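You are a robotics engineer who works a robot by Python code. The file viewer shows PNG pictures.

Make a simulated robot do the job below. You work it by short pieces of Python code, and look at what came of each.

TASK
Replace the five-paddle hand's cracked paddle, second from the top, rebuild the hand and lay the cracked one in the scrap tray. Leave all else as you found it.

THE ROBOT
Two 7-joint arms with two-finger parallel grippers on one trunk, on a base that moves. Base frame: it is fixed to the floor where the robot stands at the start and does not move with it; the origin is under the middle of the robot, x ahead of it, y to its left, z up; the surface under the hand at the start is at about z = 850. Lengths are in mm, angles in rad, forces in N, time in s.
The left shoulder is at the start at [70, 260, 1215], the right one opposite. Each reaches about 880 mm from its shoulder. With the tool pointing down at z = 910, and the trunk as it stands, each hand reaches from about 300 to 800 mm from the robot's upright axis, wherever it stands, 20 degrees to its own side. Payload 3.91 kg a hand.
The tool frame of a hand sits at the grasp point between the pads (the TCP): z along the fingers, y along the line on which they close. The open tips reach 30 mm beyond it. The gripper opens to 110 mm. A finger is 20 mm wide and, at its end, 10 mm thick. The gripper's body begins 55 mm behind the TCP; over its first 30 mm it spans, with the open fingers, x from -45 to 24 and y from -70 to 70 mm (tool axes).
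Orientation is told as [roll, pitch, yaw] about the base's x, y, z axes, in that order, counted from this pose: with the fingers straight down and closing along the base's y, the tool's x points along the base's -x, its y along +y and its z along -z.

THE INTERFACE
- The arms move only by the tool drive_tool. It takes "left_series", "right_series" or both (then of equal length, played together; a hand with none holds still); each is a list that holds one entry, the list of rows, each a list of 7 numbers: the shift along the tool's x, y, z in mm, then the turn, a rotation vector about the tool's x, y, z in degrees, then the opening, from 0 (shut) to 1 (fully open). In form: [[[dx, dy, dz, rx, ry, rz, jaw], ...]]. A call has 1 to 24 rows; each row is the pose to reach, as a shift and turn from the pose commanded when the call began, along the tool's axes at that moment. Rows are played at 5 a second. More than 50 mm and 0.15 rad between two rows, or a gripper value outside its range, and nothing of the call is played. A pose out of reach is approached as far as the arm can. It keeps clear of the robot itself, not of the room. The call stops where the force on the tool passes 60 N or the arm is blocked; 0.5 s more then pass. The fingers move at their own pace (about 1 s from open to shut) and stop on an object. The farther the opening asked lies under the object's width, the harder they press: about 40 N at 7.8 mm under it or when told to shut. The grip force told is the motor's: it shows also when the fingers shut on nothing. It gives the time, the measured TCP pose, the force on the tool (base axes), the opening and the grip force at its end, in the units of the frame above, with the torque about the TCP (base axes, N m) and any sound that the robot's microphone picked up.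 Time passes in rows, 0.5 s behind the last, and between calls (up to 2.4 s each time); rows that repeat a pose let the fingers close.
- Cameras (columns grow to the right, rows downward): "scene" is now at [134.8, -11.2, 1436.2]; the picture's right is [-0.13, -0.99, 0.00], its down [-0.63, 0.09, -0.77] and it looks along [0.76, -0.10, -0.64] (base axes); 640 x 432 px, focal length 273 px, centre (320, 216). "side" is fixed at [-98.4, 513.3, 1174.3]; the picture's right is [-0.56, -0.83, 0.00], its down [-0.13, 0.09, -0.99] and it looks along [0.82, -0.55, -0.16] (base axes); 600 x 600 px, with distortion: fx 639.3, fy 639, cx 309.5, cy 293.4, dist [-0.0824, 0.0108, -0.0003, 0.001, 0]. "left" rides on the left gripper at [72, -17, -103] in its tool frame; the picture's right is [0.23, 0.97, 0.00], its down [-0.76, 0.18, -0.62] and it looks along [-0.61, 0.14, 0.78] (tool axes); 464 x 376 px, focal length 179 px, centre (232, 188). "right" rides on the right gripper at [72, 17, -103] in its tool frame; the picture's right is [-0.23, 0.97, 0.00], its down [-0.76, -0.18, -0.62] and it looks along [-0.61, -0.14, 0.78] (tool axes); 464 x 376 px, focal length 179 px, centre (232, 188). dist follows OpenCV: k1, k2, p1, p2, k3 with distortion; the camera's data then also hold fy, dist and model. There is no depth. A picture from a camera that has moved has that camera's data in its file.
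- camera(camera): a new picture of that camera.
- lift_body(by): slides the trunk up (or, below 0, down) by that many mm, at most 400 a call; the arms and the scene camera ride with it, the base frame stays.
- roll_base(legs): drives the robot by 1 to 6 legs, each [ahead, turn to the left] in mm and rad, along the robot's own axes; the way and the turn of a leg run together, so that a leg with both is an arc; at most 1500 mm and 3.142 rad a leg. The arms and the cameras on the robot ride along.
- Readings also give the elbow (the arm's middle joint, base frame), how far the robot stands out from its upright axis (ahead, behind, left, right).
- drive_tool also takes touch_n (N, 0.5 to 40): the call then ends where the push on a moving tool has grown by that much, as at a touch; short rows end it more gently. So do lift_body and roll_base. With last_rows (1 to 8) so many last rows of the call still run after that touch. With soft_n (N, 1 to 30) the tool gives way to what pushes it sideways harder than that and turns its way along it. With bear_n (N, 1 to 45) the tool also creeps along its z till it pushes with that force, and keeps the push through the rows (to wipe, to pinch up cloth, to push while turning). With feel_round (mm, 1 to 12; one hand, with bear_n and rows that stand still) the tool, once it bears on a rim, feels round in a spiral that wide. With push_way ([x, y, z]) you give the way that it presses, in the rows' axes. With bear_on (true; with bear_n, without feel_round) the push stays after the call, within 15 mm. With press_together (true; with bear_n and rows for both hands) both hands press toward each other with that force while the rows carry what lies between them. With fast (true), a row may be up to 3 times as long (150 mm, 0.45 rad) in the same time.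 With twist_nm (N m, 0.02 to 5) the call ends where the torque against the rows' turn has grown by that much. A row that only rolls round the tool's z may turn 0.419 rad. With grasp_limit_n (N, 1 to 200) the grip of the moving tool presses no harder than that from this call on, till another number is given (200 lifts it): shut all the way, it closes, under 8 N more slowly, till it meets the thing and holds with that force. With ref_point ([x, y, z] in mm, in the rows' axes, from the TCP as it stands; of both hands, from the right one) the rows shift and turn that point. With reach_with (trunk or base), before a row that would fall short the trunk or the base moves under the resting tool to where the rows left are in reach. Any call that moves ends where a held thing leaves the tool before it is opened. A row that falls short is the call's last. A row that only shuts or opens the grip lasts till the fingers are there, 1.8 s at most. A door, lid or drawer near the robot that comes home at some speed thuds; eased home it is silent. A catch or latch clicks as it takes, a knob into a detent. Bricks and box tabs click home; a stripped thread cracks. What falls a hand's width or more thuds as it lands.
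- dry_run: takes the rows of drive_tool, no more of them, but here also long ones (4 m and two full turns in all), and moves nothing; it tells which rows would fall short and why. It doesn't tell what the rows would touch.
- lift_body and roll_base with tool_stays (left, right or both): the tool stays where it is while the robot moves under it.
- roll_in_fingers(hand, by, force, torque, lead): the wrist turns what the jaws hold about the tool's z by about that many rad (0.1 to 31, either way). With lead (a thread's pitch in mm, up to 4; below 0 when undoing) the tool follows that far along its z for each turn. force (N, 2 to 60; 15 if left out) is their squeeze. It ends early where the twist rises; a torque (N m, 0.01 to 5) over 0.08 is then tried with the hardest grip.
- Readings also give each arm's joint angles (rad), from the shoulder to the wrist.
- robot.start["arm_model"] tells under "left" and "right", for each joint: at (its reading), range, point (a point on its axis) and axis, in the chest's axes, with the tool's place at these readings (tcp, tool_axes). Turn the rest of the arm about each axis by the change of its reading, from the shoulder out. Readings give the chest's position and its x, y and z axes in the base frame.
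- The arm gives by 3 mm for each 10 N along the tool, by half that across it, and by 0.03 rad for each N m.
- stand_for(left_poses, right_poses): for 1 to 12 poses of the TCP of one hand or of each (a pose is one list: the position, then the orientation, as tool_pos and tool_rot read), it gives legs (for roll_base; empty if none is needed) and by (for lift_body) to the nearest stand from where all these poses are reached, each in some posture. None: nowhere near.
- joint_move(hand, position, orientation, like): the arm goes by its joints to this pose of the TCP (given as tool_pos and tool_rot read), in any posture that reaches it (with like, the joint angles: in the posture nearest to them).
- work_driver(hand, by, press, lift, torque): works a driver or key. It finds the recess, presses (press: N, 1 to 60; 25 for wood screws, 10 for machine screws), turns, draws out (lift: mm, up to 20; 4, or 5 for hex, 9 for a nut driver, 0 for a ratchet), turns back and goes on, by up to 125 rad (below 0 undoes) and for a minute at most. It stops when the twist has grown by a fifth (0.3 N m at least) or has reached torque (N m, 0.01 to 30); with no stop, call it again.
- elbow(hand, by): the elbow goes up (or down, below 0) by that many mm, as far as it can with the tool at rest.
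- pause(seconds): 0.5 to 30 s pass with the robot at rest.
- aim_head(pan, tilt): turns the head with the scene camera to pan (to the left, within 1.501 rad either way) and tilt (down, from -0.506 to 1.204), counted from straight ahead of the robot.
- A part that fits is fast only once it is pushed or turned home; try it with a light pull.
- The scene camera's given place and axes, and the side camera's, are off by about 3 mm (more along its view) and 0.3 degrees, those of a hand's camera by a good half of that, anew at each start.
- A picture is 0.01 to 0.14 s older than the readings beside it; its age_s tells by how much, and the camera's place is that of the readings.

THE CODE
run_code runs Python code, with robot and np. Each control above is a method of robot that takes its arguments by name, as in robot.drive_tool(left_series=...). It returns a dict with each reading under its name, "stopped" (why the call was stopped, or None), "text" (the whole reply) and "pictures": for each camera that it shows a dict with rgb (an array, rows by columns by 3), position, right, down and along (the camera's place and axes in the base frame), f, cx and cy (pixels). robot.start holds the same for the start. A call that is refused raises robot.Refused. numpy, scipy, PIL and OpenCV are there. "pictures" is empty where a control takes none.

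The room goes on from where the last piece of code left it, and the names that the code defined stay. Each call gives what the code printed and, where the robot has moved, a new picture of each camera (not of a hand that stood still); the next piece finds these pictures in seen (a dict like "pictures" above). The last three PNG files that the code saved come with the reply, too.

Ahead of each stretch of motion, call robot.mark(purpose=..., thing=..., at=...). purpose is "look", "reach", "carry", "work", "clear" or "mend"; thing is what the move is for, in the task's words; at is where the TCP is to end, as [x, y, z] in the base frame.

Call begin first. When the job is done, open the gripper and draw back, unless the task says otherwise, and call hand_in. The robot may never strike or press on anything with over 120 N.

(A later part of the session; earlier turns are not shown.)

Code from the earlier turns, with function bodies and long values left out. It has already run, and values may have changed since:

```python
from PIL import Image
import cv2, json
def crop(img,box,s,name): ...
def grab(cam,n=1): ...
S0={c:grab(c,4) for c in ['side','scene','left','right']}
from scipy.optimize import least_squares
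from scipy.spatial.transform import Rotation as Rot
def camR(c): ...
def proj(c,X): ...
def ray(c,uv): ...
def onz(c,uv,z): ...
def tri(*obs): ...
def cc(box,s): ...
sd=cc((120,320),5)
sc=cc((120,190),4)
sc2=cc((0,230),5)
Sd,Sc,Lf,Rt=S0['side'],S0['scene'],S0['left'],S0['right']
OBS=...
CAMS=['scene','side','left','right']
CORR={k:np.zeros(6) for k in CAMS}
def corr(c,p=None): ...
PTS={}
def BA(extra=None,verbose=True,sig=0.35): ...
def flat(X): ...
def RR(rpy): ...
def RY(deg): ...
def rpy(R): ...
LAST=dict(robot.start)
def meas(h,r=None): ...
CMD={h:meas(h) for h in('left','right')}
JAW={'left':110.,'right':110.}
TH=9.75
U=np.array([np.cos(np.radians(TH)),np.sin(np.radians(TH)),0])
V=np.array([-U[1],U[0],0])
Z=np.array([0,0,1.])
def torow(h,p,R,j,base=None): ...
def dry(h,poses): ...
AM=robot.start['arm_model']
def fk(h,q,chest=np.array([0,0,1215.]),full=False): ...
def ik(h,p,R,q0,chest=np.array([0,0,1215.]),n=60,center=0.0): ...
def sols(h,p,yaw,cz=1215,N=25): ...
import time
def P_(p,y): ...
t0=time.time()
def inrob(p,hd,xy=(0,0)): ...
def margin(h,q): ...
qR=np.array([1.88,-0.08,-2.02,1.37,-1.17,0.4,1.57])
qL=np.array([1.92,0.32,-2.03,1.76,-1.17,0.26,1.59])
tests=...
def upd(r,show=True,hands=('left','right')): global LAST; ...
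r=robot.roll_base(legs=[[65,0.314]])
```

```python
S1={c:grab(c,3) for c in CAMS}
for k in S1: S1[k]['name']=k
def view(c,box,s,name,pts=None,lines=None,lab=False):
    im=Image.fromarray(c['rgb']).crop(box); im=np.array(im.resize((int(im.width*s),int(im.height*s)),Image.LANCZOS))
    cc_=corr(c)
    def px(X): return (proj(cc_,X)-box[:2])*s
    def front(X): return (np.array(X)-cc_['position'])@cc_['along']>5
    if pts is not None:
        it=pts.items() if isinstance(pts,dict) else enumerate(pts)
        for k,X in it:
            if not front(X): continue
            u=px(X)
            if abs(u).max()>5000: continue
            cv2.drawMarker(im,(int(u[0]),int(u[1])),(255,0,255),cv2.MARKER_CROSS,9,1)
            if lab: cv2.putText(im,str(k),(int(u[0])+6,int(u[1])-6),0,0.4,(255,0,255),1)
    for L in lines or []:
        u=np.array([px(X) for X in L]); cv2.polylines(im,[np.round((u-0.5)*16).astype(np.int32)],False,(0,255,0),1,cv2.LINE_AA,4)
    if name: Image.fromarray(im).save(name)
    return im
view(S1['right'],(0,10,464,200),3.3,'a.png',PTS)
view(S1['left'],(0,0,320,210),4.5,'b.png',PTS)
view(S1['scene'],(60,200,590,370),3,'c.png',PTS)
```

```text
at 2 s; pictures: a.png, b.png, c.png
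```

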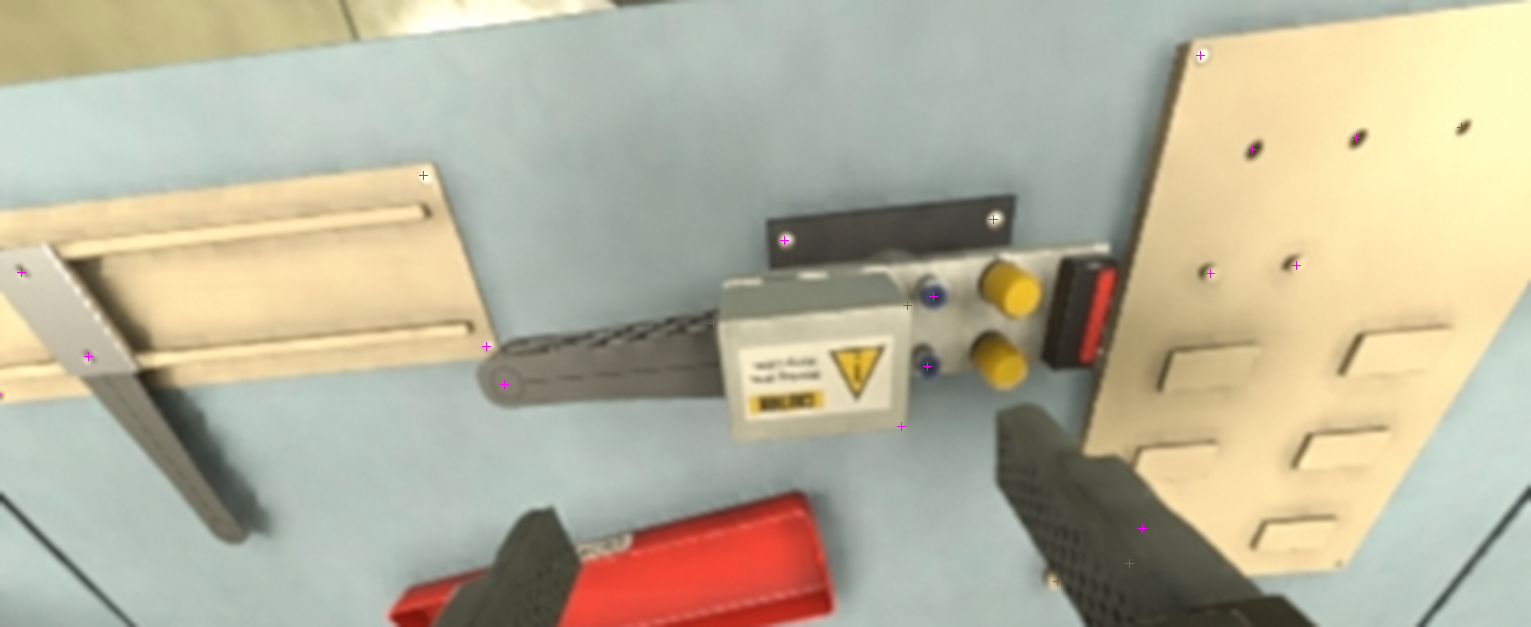

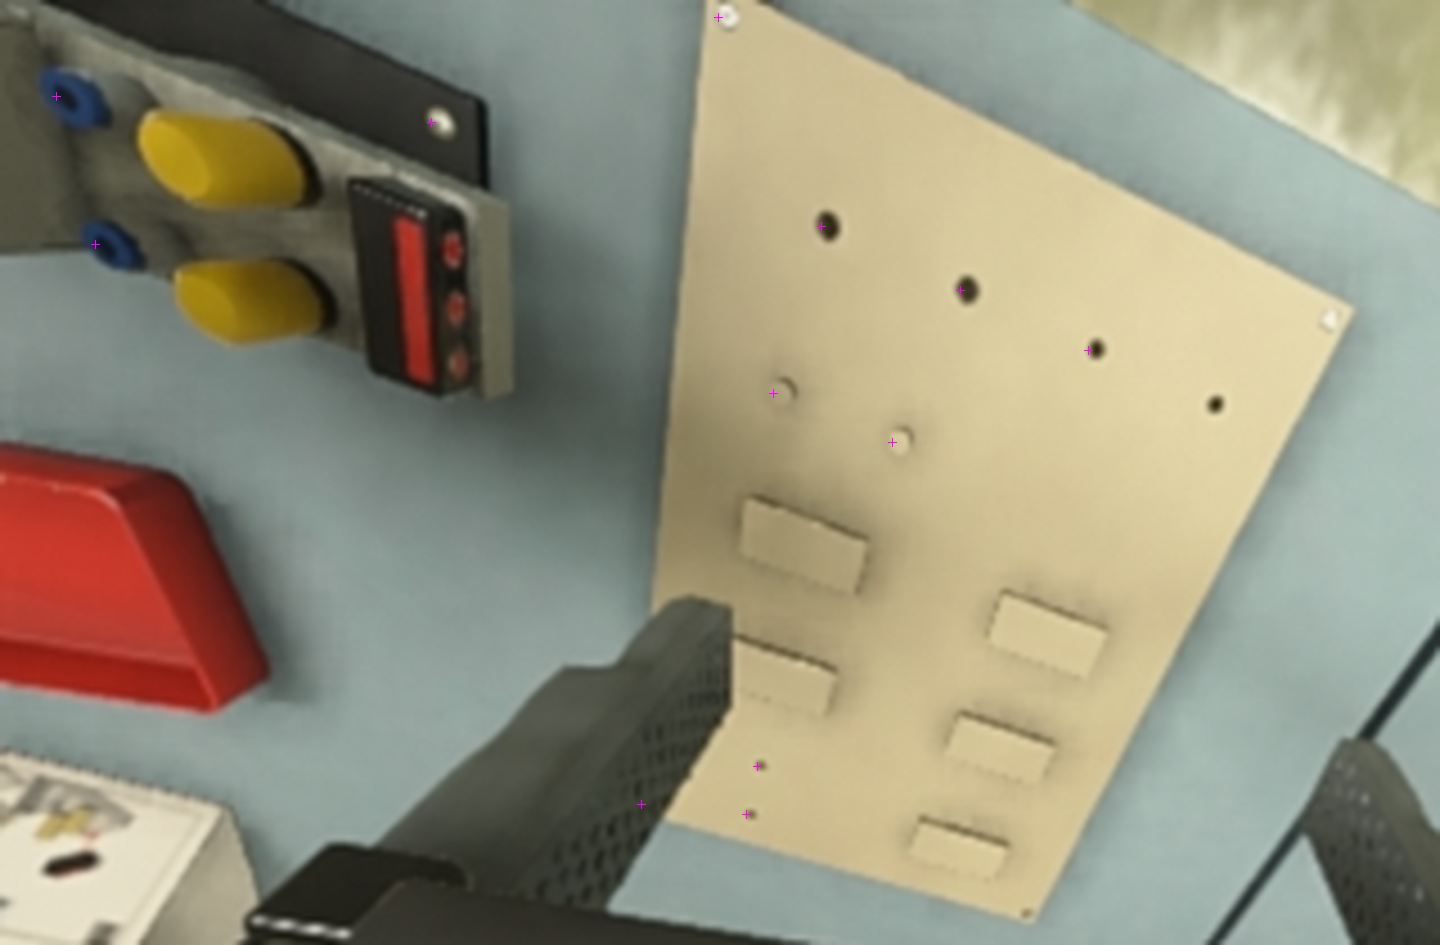

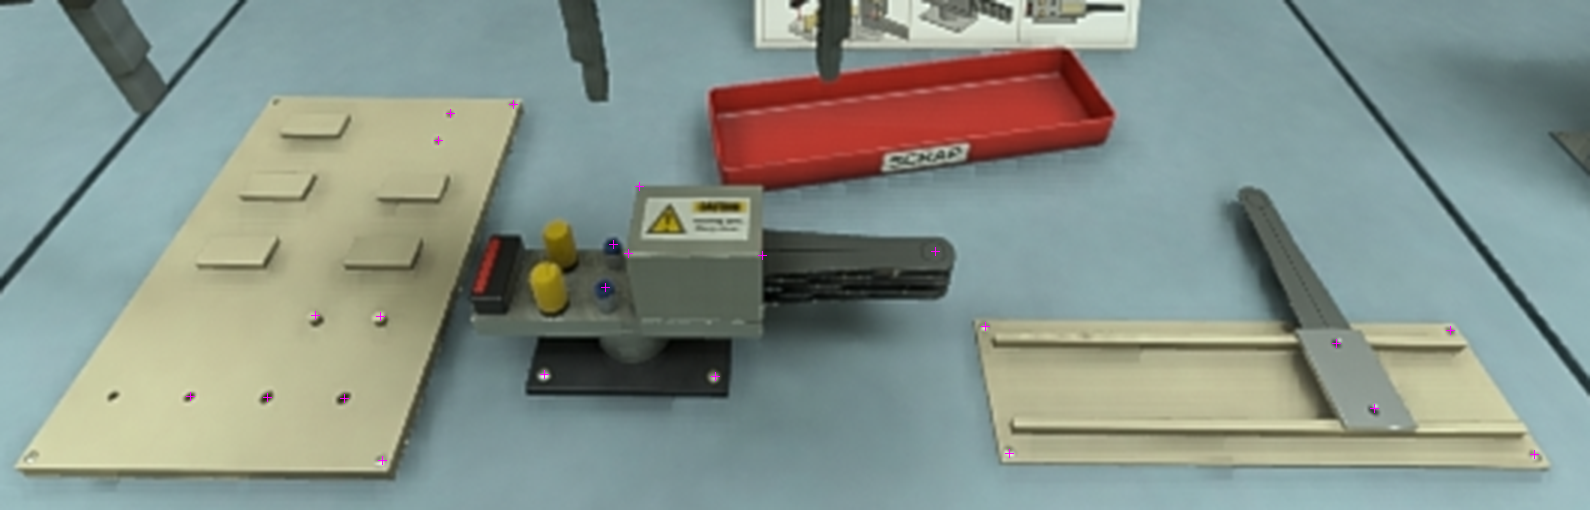

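```python
for r_,S in ((robot.start,S0),(LAST,S1)):
    for h in('left','right'):
        p,R=meas(h,r_); c=S[h]; print(h,R.T@(c['position']-p),np.round(camR(c)@R,4).ravel()*100)
a=cc((0,10),3.3); b=cc((0,0),4.5); c_=cc((60,200),3)
def add(c,f,d):
    for k,uv in d.items(): OBS.setdefault(k,[]).append((c,np.array(f(*uv))))
add(S1['right'],a,dict(scrNL=(995,219),scrNR=(786,240.5),bdNR=(1201,55),h1=(1254.5,150),h2=(1358,138.5),h3=(1463,127.5),spN=(23,271),spF=(90,356),rkNL=(425,176),blueN=(933,296),blueF=(927,365),tip=(506,384),covNR=(719,322),covNL=(909,305),covFL=(905,427),covFR=(735,439),trFL=(833,611),trNL=(803,492),trFR=(390,616)))
add(S1['left'],b,dict(scrNL=(441,122),bdNR=(728,16),h1=(828,226),h2=(967,290),h3=(1096,349),sh1=(760,765),sh2=(750,814),blueN=(65,98),blueF=(104,246)))
add(S1['scene'],c_,dict(scrNL=(544,376),scrNR=(714,377),bdNR=(381,461),h1=(343,398.5),h2=(266,397.5),h3=(189,397),spN=(1375,409),spF=(1338,343),rkNL=(1009,455),rkFL=(985,327),rkNR=(1537,456),rkFR=(1451,331),covFR=(762,186),covFL=(638,186),covNL=(629,253),covNR=(763,254),trFL=(710,90),trFR=(1068,48),trNR=(1114,114)))
add(Sc,sc,dict(trFL=(388,155),trFR=(828,17)))
add(Sd,sd,dict(trFL=(168,343)))
del OBS['trFR'][0]
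VN={}
def corr(c,p=None,v=None):
    p=CORR[c['name']] if p is None else p
    v=VN.get(id(c),np.zeros(6)) if v is None else v
    p=p+v
    R=camR(c); R2=cv2.Rodrigues(p[3:].astype(float))[0]@R
    d=dict(c); d['position']=np.array(c['position'])+p[:3]@R; d['right'],d['down'],d['along']=R2; return d
SC6=np.array([1,1,1,1e-3,1e-3,1e-3])
def BA(extra=None,verbose=True,sig=0.35,vs=(0.45,0.0012)):
    names=[k for k in OBS if len(OBS[k])>1]; ni={k:i for i,k in enumerate(names)}
    views={}
    for k in names:
        for c,uv in OBS[k]: views.setdefault(id(c),[c,[],[]]); views[id(c)][1].append(ni[k]); views[id(c)][2].append(uv)
    vk=list(views); nv=len(vk); o=24+6*nv
    X0=np.array([PTS[k] if k in PTS else tri(*[(corr(c),uv) for c,uv in OBS[k]])[0] for k in names])
    def res(x):
        cp={k:x[6*i:6*i+6]*SC6 for i,k in enumerate(CAMS)}; X=x[o:].reshape(-1,3); r=[]
        for j,k in enumerate(vk):
            c,ii,uv=views[k]; v=x[24+6*j:30+6*j]*SC6
            r.append(((proj(corr(c,cp[c['name']],v),X[ii])-np.array(uv))/sig).ravel())
            r.append(v/np.array([vs[0]]*3+[vs[1]]*3)/(0.05 if c['name']=='side' else 1))
        for k in CAMS:
            s=0.6 if k in('left','right') else 1
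            r.append(cp[k]/(s*np.array([2.5,2.5,4,.005,.005,.005])))
        if extra: r.append(np.array(extra(dict(zip(names,X)))))
        return np.concatenate(r)
    x0=np.concatenate([np.concatenate([CORR[k]/SC6 for k in CAMS]),np.concatenate([VN.get(k,np.zeros(6))/SC6 for k in vk]),X0.ravel()])
    s=least_squares(res,x0,loss='soft_l1',f_scale=2,max_nfev=15)
    for i,k in enumerate(CAMS): CORR[k]=s.x[6*i:6*i+6]*SC6
    for j,k in enumerate(vk): VN[k]=s.x[24+6*j:30+6*j]*SC6
    for k,X in zip(names,s.x[o:].reshape(-1,3)):
        PTS[k]=X
        if verbose is True or (verbose and k in verbose): print(k,X,'uv',np.array([X@U,X@V]),'maxres',np.abs(np.concatenate([proj(corr(c),X)-uv for c,uv in OBS[k]])).max().round(2))
    for k in CAMS: print(k,CORR[k]/SC6)
    if verbose is True:
        for k in vk: print(' view',views[k][0]['name'],VN[k]/SC6)
BA(flat)
```

```text
left [  71.82  -17.03 -101.93] [ 22.51  97.43   0.09 -76.11  17.64 -62.42 -60.83  13.98  78.13]
right [  71.32   17.63 -103.33] [-22.57  97.42  -0.05 -76.14 -17.67 -62.37 -60.77 -14.03  78.17]
left [  72.66  -16.9  -102.04] [ 22.84  97.36  -0.19 -76.29  17.78 -62.16 -60.48  14.34  78.33]
right [  71.04   15.9  -103.3 ] [-22.83  97.36   0.02 -76.23 -17.86 -62.21 -60.57 -14.22  78.29]
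scrNL [467.65 262.41 859.87] uv [505.34 179.42] maxres 0.33
scrNR [489.11 138.21 859.94] uv [505.45  53.38] maxres 0.32
covNL [490.79 189.52 994.77] uv [515.8  103.67] maxres 1.03
covNR [504.99 104.88 994.73] uv [515.46  17.85] maxres 0.87
covFL [545.84 199.82 994.85] uv [571.8  104.49] maxres 0.72
blueN [496.53 214.17 942.04] uv [525.63 126.99] maxres 0.55
blueF [531.79 220.17 942.31] uv [561.4  126.93] maxres 0.48
tip [553.96  -8.48 960.44] uv [ 544.52 -102.17] maxres 0.27
rkNL [473.75 -75.7  854.27] uv [ 454.09 -154.83] maxres 0.42
rkFL [569.93 -60.04 854.15] uv [ 551.53 -155.69] maxres 0.31
rkNR [ 538.24 -437.26  854.16] uv [ 456.42 -522.1 ] maxres 0.67
rkFR [ 632.53 -421.15  854.23] uv [ 552.07 -522.19] maxres 0.45
spN [ 542.02 -326.51  872.59] uv [ 478.9  -413.58] maxres 0.26
spF [ 591.9  -317.46  872.62] uv [ 529.59 -413.11] maxres 0.2
h1 [422.94 394.11 864.81] uv [483.57 316.79] maxres 0.24
h2 [413.56 448.41 864.81] uv [483.52 371.9 ] maxres 0.26
h3 [404.35 502.58 864.86] uv [483.62 426.84] maxres 0.24
sh1 [669.12 451.74 864.89] uv [735.95 331.9 ] maxres 0.27
sh2 [704.8  457.62 864.88] uv [772.11 331.65] maxres 0.32
bdNR [387.94 344.24 864.84] uv [440.63 273.57] maxres 0.33
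bdFR [728.79 403.19 864.94] uv [786.54 273.95] maxres 0.25
pin1 [483.43 399.03 873.13] uv [544.02 311.4 ] maxres 0.53
pin2 [475.01 448.38 873.09] uv [544.08 361.46] maxres 0.45
covFR [558.6  115.78 997.85] uv [570.14  19.51] maxres 0.29
trFL [759.56 206.68 889.27] uv [783.59  75.06] maxres 0.22
trFR [ 876.97 -139.81  899.63] uv [ 840.63 -286.3 ] maxres 0.1
scene [ 0.76  2.92 -0.7   4.89 -3.68  4.39]
side [-0.17 -0.11 -1.17  0.87  1.61  1.1 ]
left [ 0.31  0.32 -0.84 -2.97 -1.42  0.86]
right [-1.54 -0.07 -0.55 -0.47  0.64  1.  ]
 view side [-0. -0. -0.  0.  0.  0.]
 view scene [ 0.1  -0.1  -0.38  0.26 -0.28  0.04]
 view left [ 0.42 -0.02 -0.02 -0.69 -1.25 -0.33]
 view right [ 0.02 -0.06  0.06 -0.08  0.41 -0.07]
 view right [-0.15  0.06 -0.08  0.01 -0.3   0.23]
 view left [-0.38  0.05 -0.01  0.24  0.96  0.47]
 view scene [-0.08  0.18  0.37 -0.01  0.08  0.19]
at 2 s; pictures: none, as the robot has not moved
```

```python
def W(u,v,z): return U*u+V*v+Z*z
def uvz(X): X=np.array(X); return np.array([X@U,X@V,X[2]])
def yaw_of(R): return np.degrees(rpy(R)[2])
YAW={h:yaw_of(CMD[h][1]) for h in CMD}
def plan(h,wps,v=40,w=7.8,rad=40,ease=True,nmin=2,n=None):
    """wps: (pos,yaw,jaw[,vmax on the leg]); returns list of 5-vectors"""
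    pts=[np.r_[CMD[h][0],YAW[h],JAW[h]]]+[np.r_[np.array(x[0],float),x[1],x[2]] for x in wps]
    vs=[x[3] if len(x)>3 else v for x in wps]
    dense=[pts[0]]; vv=[]
    def seg(a,b,vm):
        for s in np.linspace(0,1,31)[1:]: dense.append(a+(b-a)*s); vv.append(vm)
    cur=pts[0]
    for i in range(1,len(pts)):
        if i==len(pts)-1: seg(cur,pts[i],vs[i-1]); break
        a,b,c=pts[i-1],pts[i],pts[i+1]; la=max(1e-6,np.linalg.norm((b-a)[:3])); lb=max(1e-6,np.linalg.norm((c-b)[:3]))
        rr=rad[i-1] if isinstance(rad,(list,tuple)) else rad
        A=b+(a-b)*min(.5,rr/la); B=b+(c-b)*min(.5,rr/lb); seg(cur,A,vs[i-1])
        for s in np.linspace(0,1,21)[1:]: dense.append((1-s)**2*A+2*s*(1-s)*b+s*s*B); vv.append(vs[i-1]*(1-s)+vs[i]*s)
        cur=B
    D=np.array(dense); d=np.diff(D,axis=0)
    cost=np.maximum.reduce([np.linalg.norm(d[:,:3],axis=1)/np.array(vv),np.abs(d[:,3])/w,np.abs(d[:,4])/22])+1e-9
    T=np.r_[0,np.cumsum(cost)]
    N=n or max(nmin,int(np.ceil(T[-1]+(1.3 if ease else 0))))
    wt=np.ones(N)
    if ease and N>=3: wt[0]=.5; wt[-1]=.35; wt[-2]=min(wt[-2],.85)
    ts=np.cumsum(wt)/wt.sum()*T[-1]
    return [np.array([np.interp(t,T,D[:,k]) for k in range(5)]) for t in ts]
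LOG=[]; TILT={'left':np.zeros(3),'right':np.zeros(3)}
def RT(h,y): return RY(y)@cv2.Rodrigues(TILT[h].astype(float))[0]
def run(paths,dryrun=False,show=True,**kw):
    N=max(len(p) for p in paths.values())
    paths={h:list(p)+[p[-1]]*(N-len(p)) for h,p in paths.items()}
    if dryrun:
        idx=np.unique(np.linspace(0,N-1,min(N,24)).round().astype(int))
        r=robot.dry_run(**{h+'_series':[[torow(h,p[i][:3],RT(h,p[i][3]),p[i][4]) for i in idx]] for h,p in paths.items()}); print(N,'rows;',r['text']); return r
    k=int(np.ceil(N/24)); cuts=np.linspace(0,N,k+1).round().astype(int)
    for a,b in zip(cuts[:-1],cuts[1:]):
        r=robot.drive_tool(**{h+'_series':[[torow(h,x[:3],RT(h,x[3]),x[4]) for x in p[a:b]]] for h,p in paths.items()},**kw)
        for h,p in paths.items():
            x=p[b-1]; JAW[h]=x[4]
            if r['stopped'] or 'short' in r['text'] or any(k_ in kw for k_ in('bear_n','soft_n')):
                CMD[h]=meas(h,r); y=yaw_of(CMD[h][1]); YAW[h]=y+360*round((x[3]-y)/360)
            else:
                CMD[h]=(x[:3].copy(),RT(h,x[3])); YAW[h]=x[3]
            LOG.append((h,CMD[h],meas(h,r),r['stopped'],r['t']))
        upd(r,show and (b==N or bool(r['stopped'])),list(paths))
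        if r['stopped']: break
    if show:
        for h in paths:
            m=meas(h); print('  ',h,'cmd uvz',uvz(CMD[h][0]),'meas uvz',uvz(m[0]),'rot err(mrad, tool)',1e3*cv2.Rodrigues(CMD[h][1].T@m[1])[0].ravel())
    return r
def pic(h,n=3):
    c=grab(h,n); c['name']=h
    if h in CMD: c['cmd']=CMD[h]; c['meas']=meas(h)
    KEEP.append(c); return c
KEEP=[]
YF=TH-90
pp=plan('right',[(W(543.6,61,1075),YF+12,84),(W(543.6,61,1040),YF,80)])
r=run({'right':pp},dryrun=True)
if 'short' not in r['text']:
    robot.mark(purpose='reach',thing="the hand's cover",at=list(W(543.6,61,1000)))
    run({'right':pp})
```

```text
14 rows; every row is in reach
t 5.2 stopped: None
  right [ 526.3  150.5 1039.6] rpy [  0.06  -0.06 -80.27] F [-0.6, 0.0, -0.4] T [-0.02, -0.03, 0.0] w 83.8 g 0.2 q [ 1.99  0.01 -1.87  1.68 -1.23  0.39 -1.33]
  > right joints allow a turn about the tool's z of: [4.363, -1.745]
   right cmd uvz [ 543.6   61.  1040. ] meas uvz [ 544.19   59.2  1039.6 ] rot err(mrad, tool) [-1.   -1.    0.37]
at 5 s; pictures: scene, right, side
```

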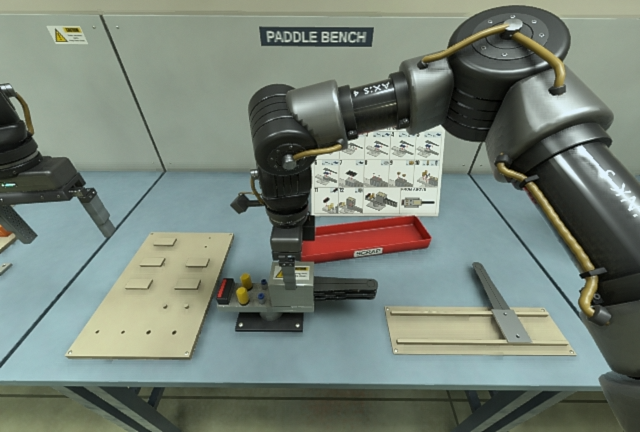

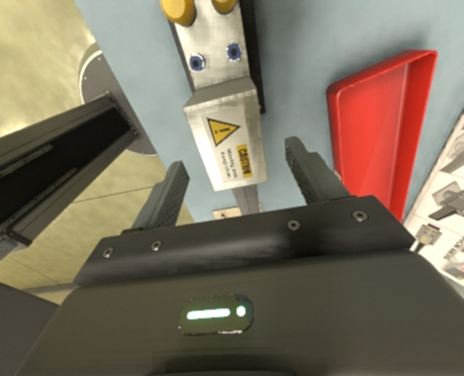

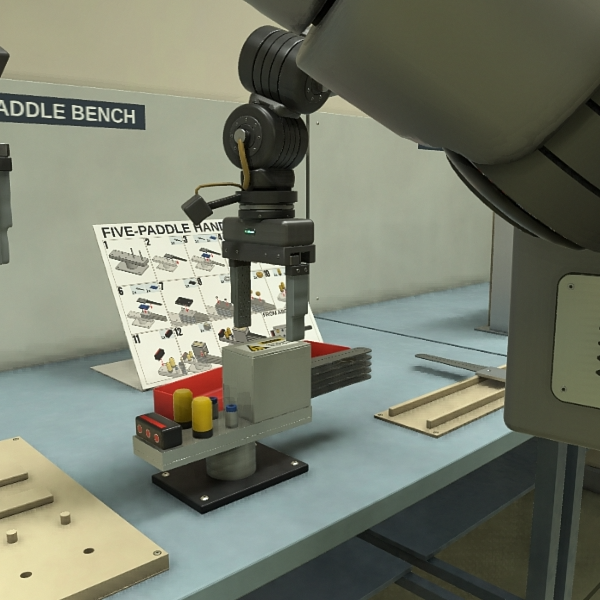

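```python
c1=pic('right'); s1=pic('side')
def rect(uc,vc,du,dv,z,ang=0):
    ca,sa=np.cos(np.radians(ang)),np.sin(np.radians(ang))
    return [W(uc+a*du/2*ca-b*dv/2*sa,vc+a*du/2*sa+b*dv/2*ca,z) for a,b in[(-1,-1),(1,-1),(1,1),(-1,1),(-1,-1)]]
def fingers(p,R,w):
    return [[p+R@[dx,sy*(w/2+dy),30] for dx,dy in[(-10,0),(10,0),(10,10),(-10,10),(-10,0)]] for sy in(-1,1)]
view(c1,(140,0,340,230),5,'a.png',PTS,[rect(543.6,61,56,86,995)]+fingers(*CMD['right'],80))
view(s1,(200,270,340,430),7,'b.png',PTS,[rect(543.6,61,56,86,995)]+fingers(*CMD['right'],80))
p,R=CMD['right']; print(R.T@(c1['position']-p))
```

```text
[  70.36   18.16 -103.6 ]
at 5 s; pictures: a.png, b.png
```

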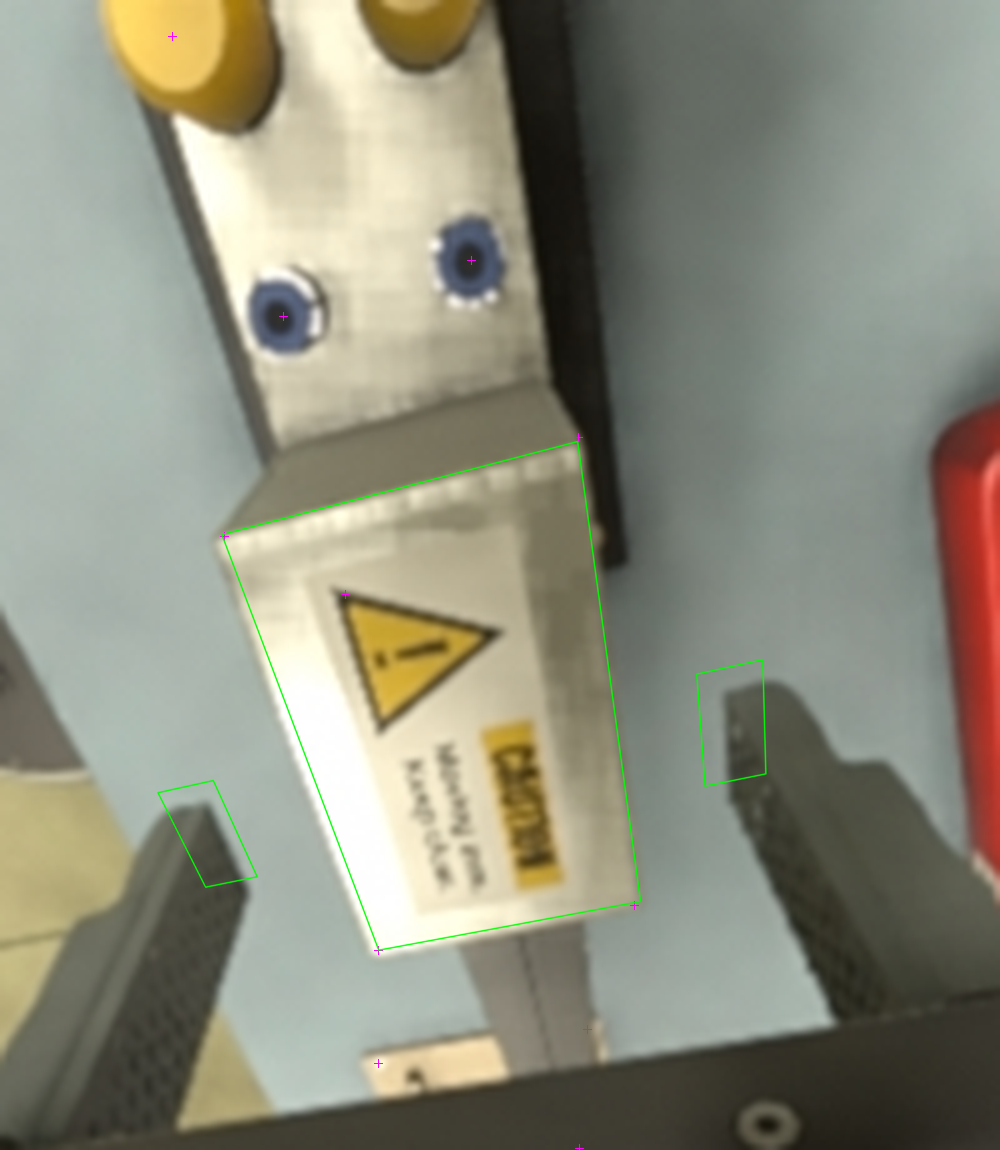

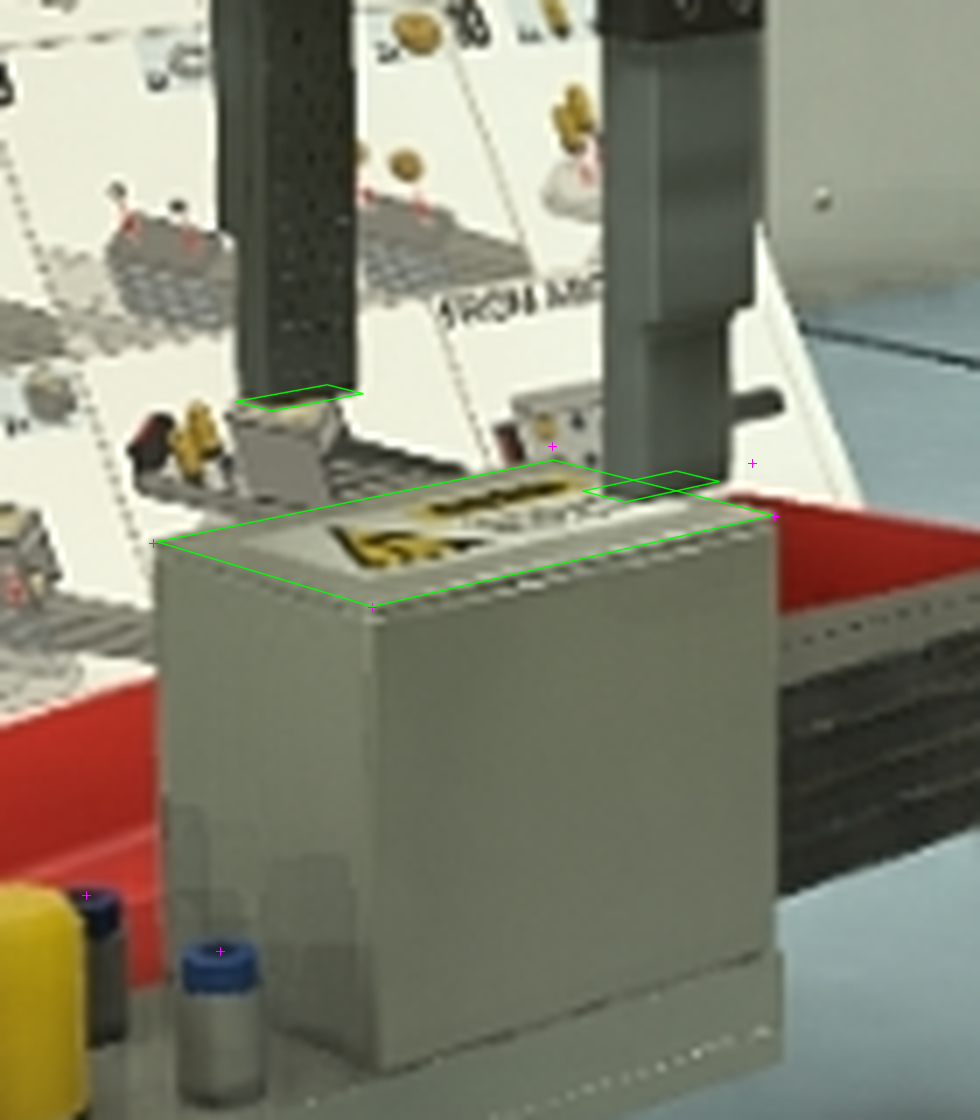

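```python
def rebase(h,d): CMD[h]=(CMD[h][0]+W(*d),CMD[h][1])
rebase('right',(0.9,-1.5,0.2))
COV=np.array([543.4,61.0,995.0])
pp=plan('right',[(W(*COV),YF,72)],v=22)
pp+=[np.r_[W(*COV),YF,44]]*2
run({'right':pp},grasp_limit_n=30)
```

```text
t 7.4 stopped: None
  right [525.  153.2 994.1] rpy [ -0.17  -0.17 -80.33] F [0.0, -1.0, 0.2] T [0.14, 0.01, -0.04] w 57.9 g 27.6 q [ 1.91 -0.01 -1.91  1.67 -1.2   0.3  -1.32]
  > right joints allow a turn about the tool's z of: [4.363, -1.92]
   right cmd uvz [543.4  61.  995. ] meas uvz [543.36  62.08 994.1 ] rot err(mrad, tool) [ 3.   -3.    1.38]
at 7 s; pictures: scene, right, side
```

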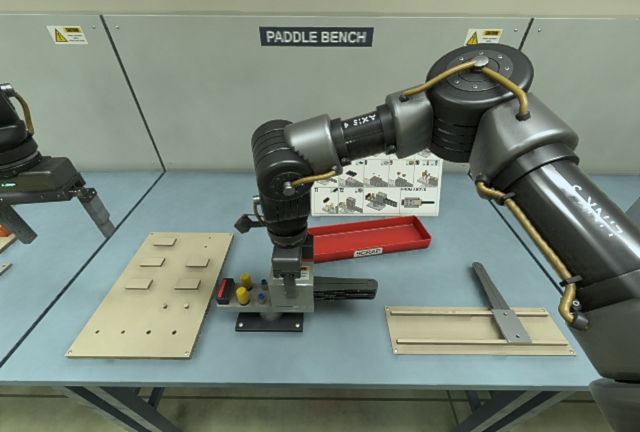

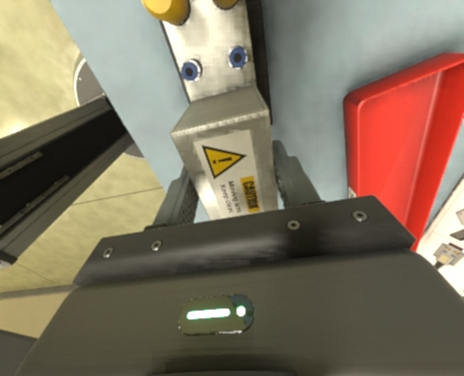

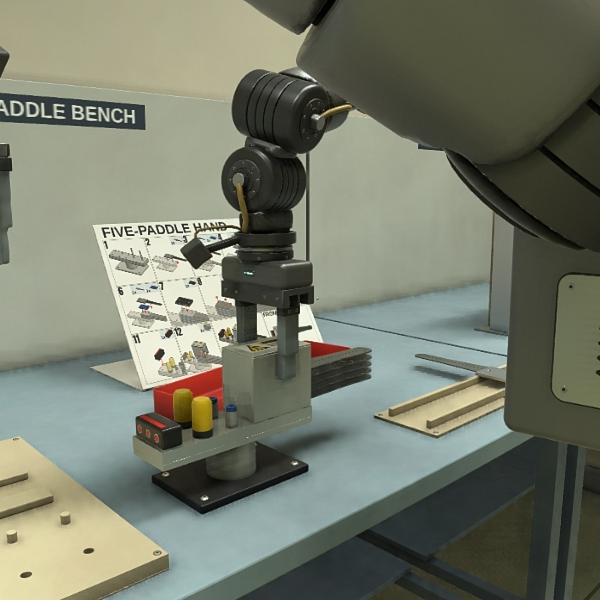

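```python
cCov=pic('right'); sCov=pic('side')
robot.mark(purpose='carry',thing="the hand's cover",at=list(W(630,-130,926)))
pp=plan('right',[(W(COV[0],COV[1],1088),YF,44)],v=15)
run({'right':pp},touch_n=15)
s2=pic('side'); c2=pic('right')
view(s2,(190,240,350,440),6,'a.png'); view(c2,(130,0,330,220),5,'b.png')
```

```text
t 11.7 stopped: None
  right [ 524.4  153.1 1087.7] rpy [ -0.17  -0.17 -80.33] F [0.2, 0.2, -0.9] T [-0.02, -0.01, 0.0] w 57.9 g 28.0 q [ 2.12 -0.   -1.89  1.66 -1.2   0.52 -1.33]
  > right joints allow a turn about the tool's z of: [4.363, -1.92]
  > heard: pop
   right cmd uvz [ 543.4   61.  1088. ] meas uvz [ 542.75   62.08 1087.7 ] rot err(mrad, tool) [ 3.   -3.    1.38]
at 12 s; pictures: scene, right, side, a.png, b.png
```

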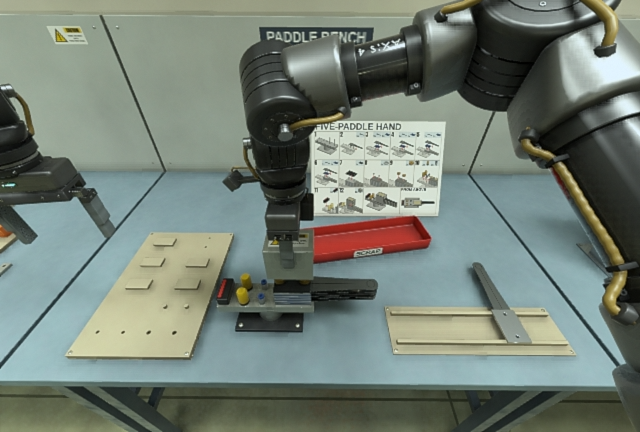

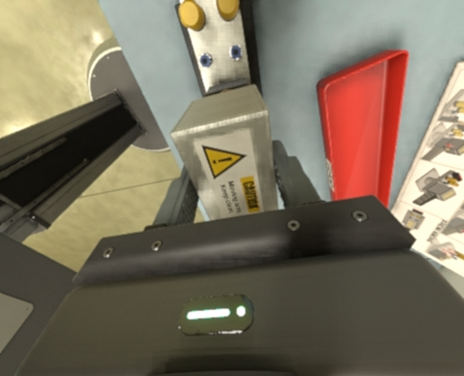

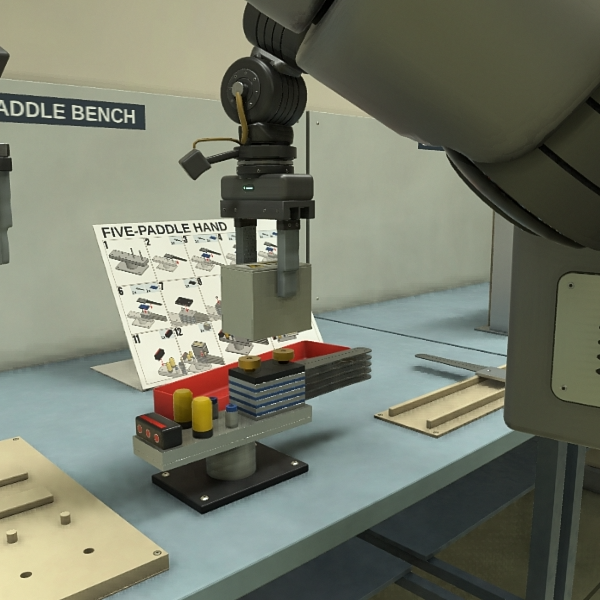

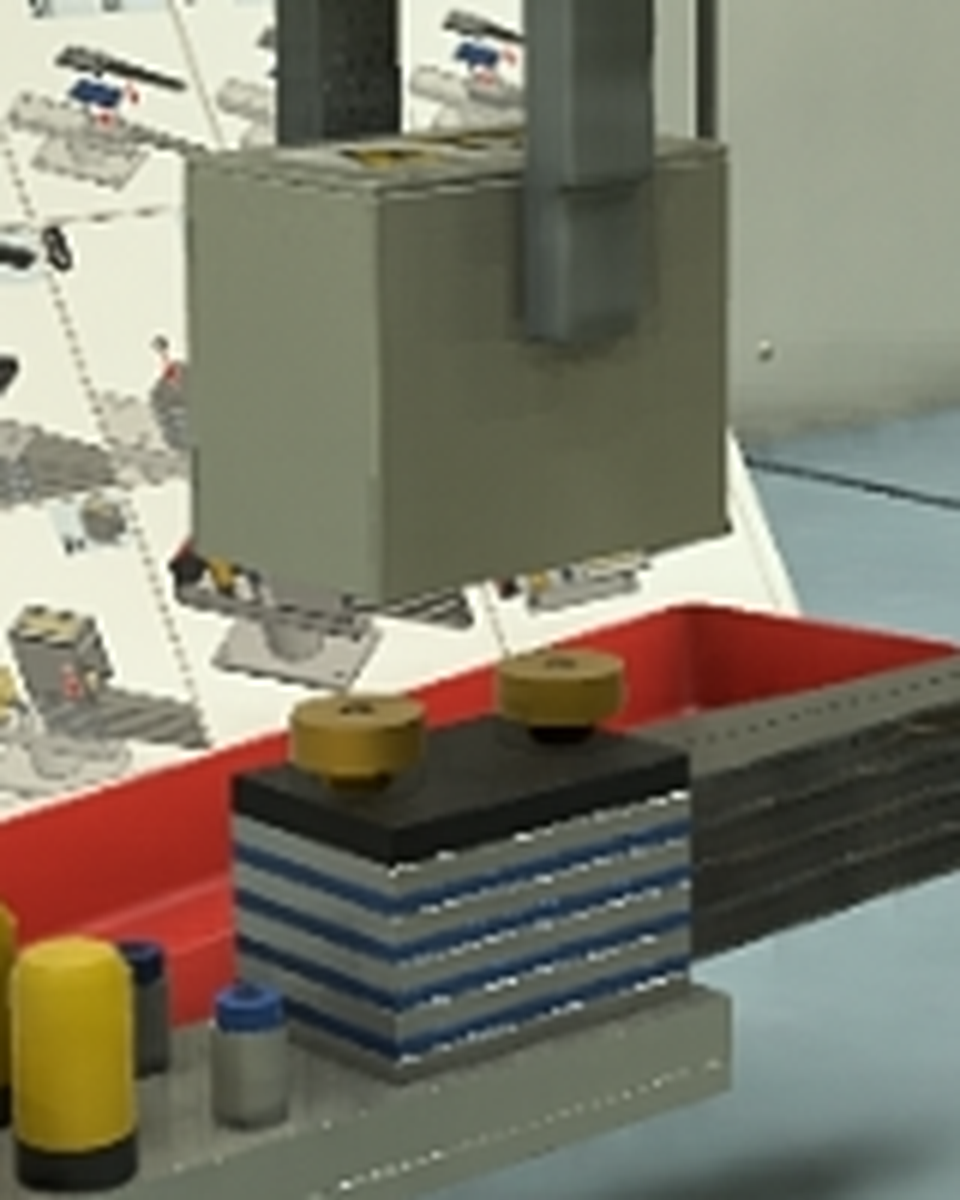

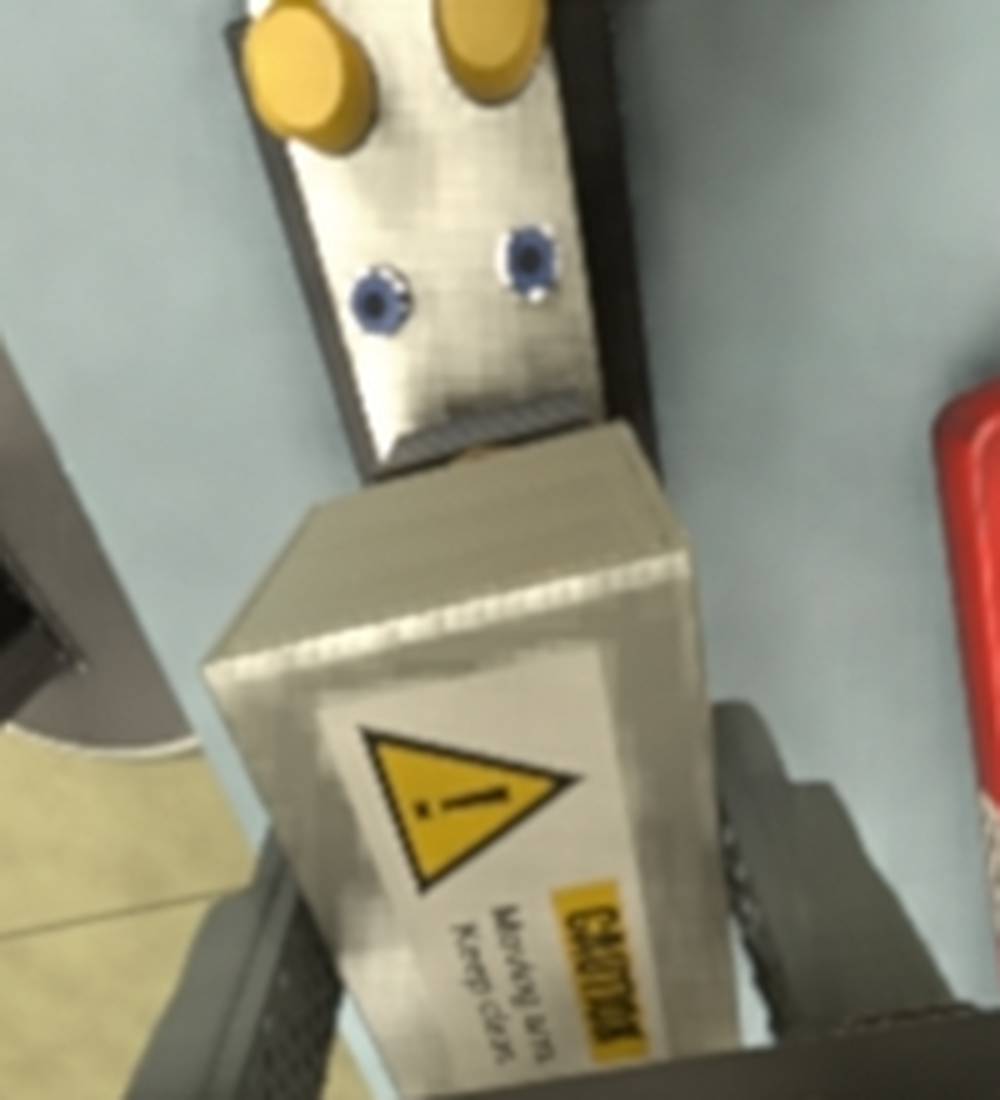

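```python
def onu(c,uv,u):
    c=corr(c); d=ray(c,uv); return c['position']+d*(u-c['position']@U)/(d@U)
def onv(c,uv,v):
    c=corr(c); d=ray(c,uv); return c['position']+d*(v-c['position']@V)/(d@V)
f=cc((190,240),6)
print('nuts',uvz(onu(s2,f(358,708),543.5)),uvz(onu(s2,f(560,663),543.5)))
for n,uv in dict(plate_top_NL=(397,826),plate_bot_NL=(397,866),stack_bot_NL=(400,1083),plate_top_NR=(689,750),stack_bot_NR=(689,988)).items(): print(n,uvz(onu(s2,f(*uv),518.5)))
print('FL',uvz(onu(s2,f(233,775),568.5)))
s2=pic('side',6)
view(s2,(222,342,314,426),14,'a.png')
```

```text
nuts [543.5   86.78 984.83] [543.5   35.85 984.61]
plate_top_NL [518.5   97.87 969.47]
plate_bot_NL [518.5   98.02 961.87]
stack_bot_NL [518.5   98.13 919.92]
plate_top_NR [518.5   24.34 969.67]
stack_bot_NR [518.5   24.4  920.77]
FL [568.5   97.93 968.63]
at 12 s; pictures: a.png
```

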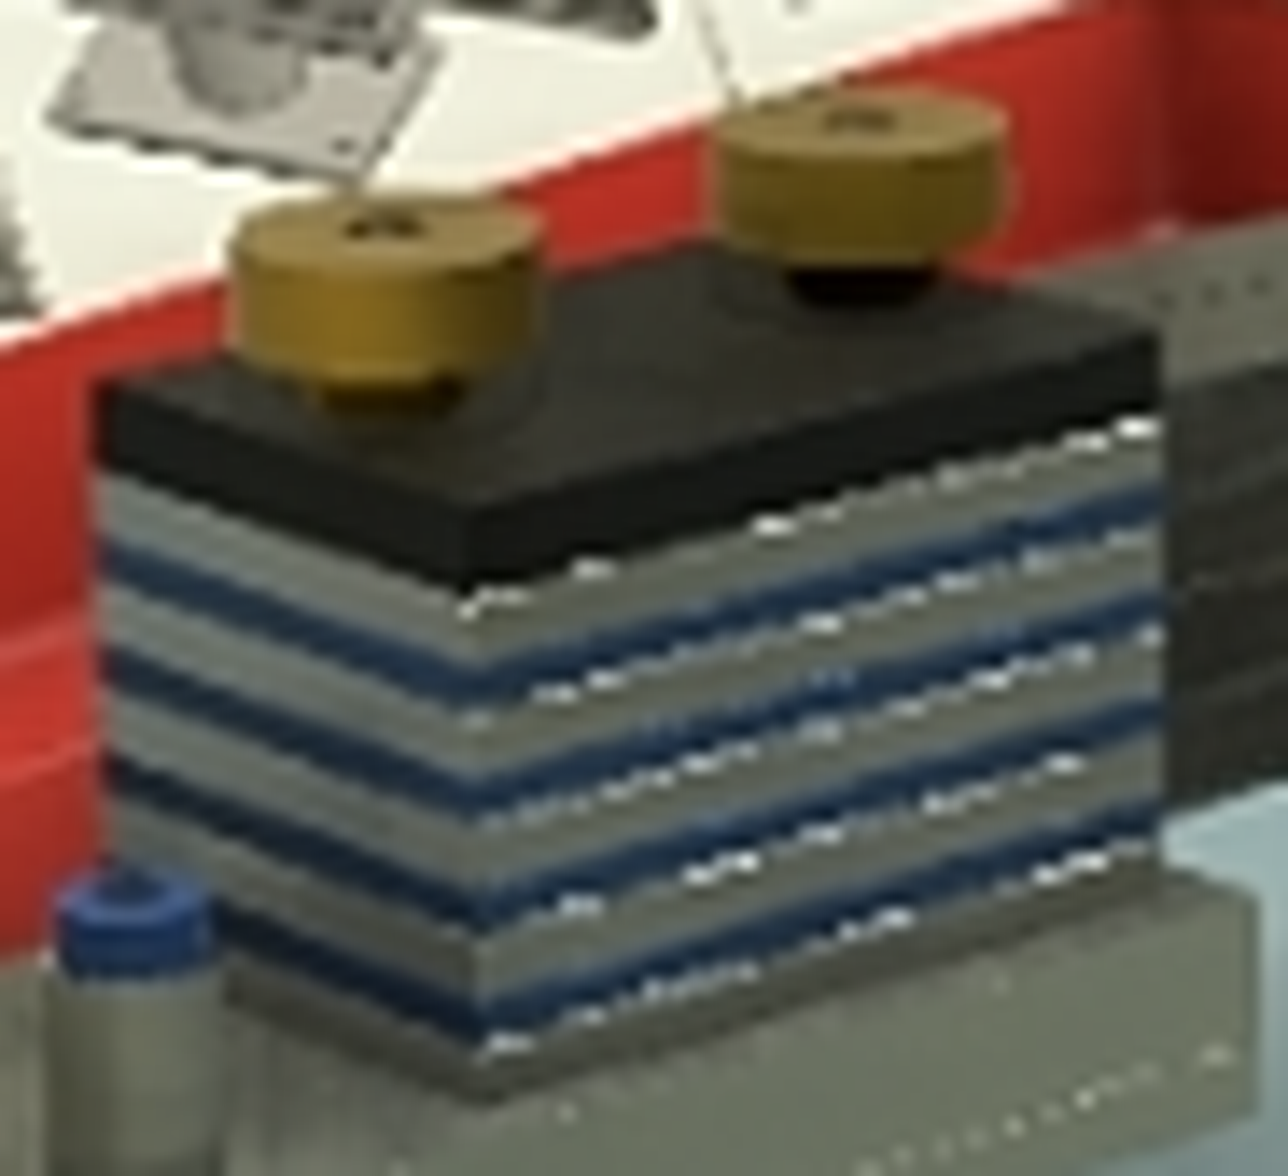

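```python
CP=np.array([632,-135.])
pr=plan('right',[(W(CP[0],CP[1],1080),YF-85,44),(W(CP[0],CP[1],938),YF-90,44)],rad=70)
pl=plan('left',[(W(543.5,110,1090),YF+8,52),(W(543.5,86.5,1030),YF,48)],rad=70,v=32,n=len(pr)+1)
r=run({'right':pr,'left':pl},dryrun=True)
if 'short' not in r['text']:
    robot.mark(purpose='carry',thing="the hand's cover",at=list(W(CP[0],CP[1],926)))
    run({'right':pr,'left':pl})
```

```text
16 rows; every row is in reach
t 15.8 stopped: None
  right [645.1 -26.3 937.1] rpy [   0.      0.   -170.34] F [-0.7, 0.0, -1.6] T [0.03, 0.02, -0.02] w 57.9 g 27.3 q [ 1.85  0.42 -2.12  1.7  -1.11  0.2  -0.17]
  left [ 520.5  178.  1029. ] rpy [ -0.11   0.   -80.39] F [0.2, -0.4, -0.1] T [-0.01, -0.01, 0.01] w 48.1 g 0.1 q [ 2.09 -0.01 -2.07  1.73 -0.99  0.44  1.59]
  > left joints allow a turn about the tool's z of: [4.712, -1.396]
  > right joints allow a turn about the tool's z of: [3.142, -2.967]
   right cmd uvz [ 632. -135.  938.] meas uvz [ 631.33 -135.17  937.1 ] rot err(mrad, tool) [0.   0.   1.58]
   left cmd uvz [ 543.5   86.5 1030. ] meas uvz [ 543.13   87.28 1029.  ] rot err(mrad, tool) [2.   0.   2.37]
at 16 s; pictures: scene, right, left, side
```

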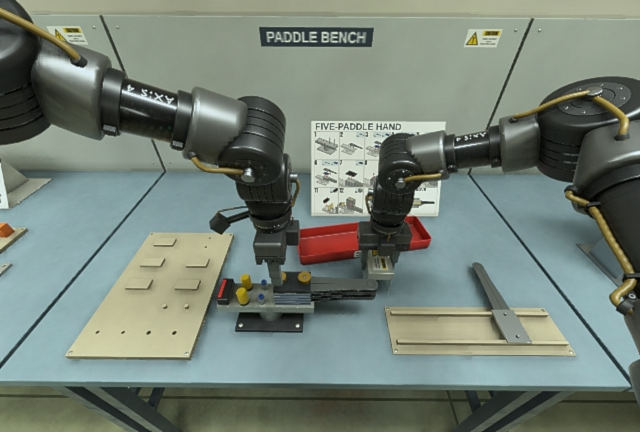

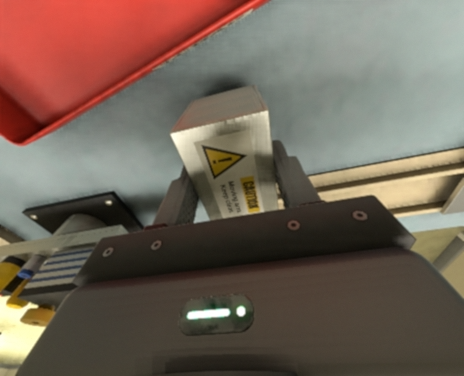

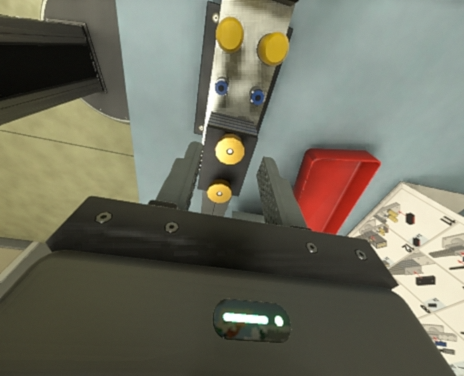

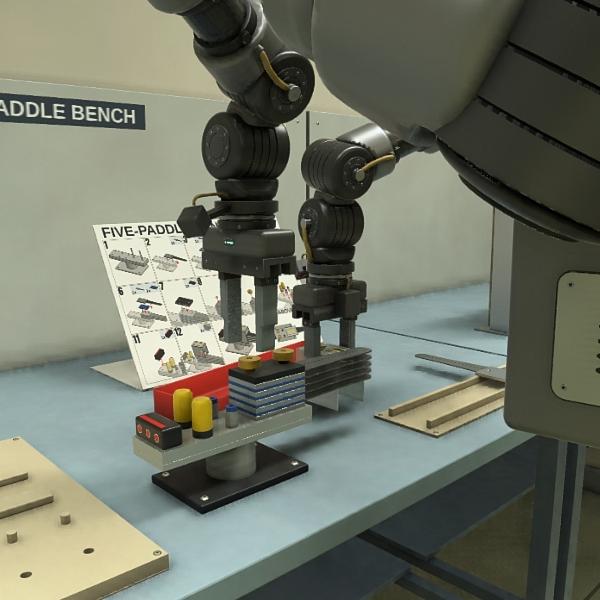

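```python
cL1=pic('left',4); sL1=pic('side',3)
pp=plan('right',[(W(CP[0],CP[1],921),YF-90,44)],v=3.5)
r=run({'right':pp},touch_n=3)
view(cL1,(170,10,300,220),6,'a.png',[W(543.5,86.5,984.7),W(543.5,36,984.7),PTS['blueN'],PTS['blueF']],[rect(543.5,61.2,50,74,969.5)])
```

```text
t 17.6 stopped: stopped in row 7 (right hand): the force on the tool changed by as much as was asked; the commanded pose now lies on the row's line, as far along as the tool got
  right [647.1 -26.3 924.7] rpy [   0.     -0.06 -170.45] F [-0.3, 1.4, -1.1] T [0.01, 0.02, -0.01] w 57.9 g 27.7 q [ 1.82  0.42 -2.12  1.69 -1.1   0.18 -0.17]
  > right joints allow a turn about the tool's z of: [3.142, -2.967]
  > stopped in row 7 (right hand): the force on the tool changed by as much as was asked; the commanded pose now lies on the row's line, as far along as the tool got
   right cmd uvz [ 633.3  -135.51  924.7 ] meas uvz [ 633.3  -135.51  924.7 ] rot err(mrad, tool) [0. 0. 0.]
at 18 s; pictures: scene, right, side, a.png
```

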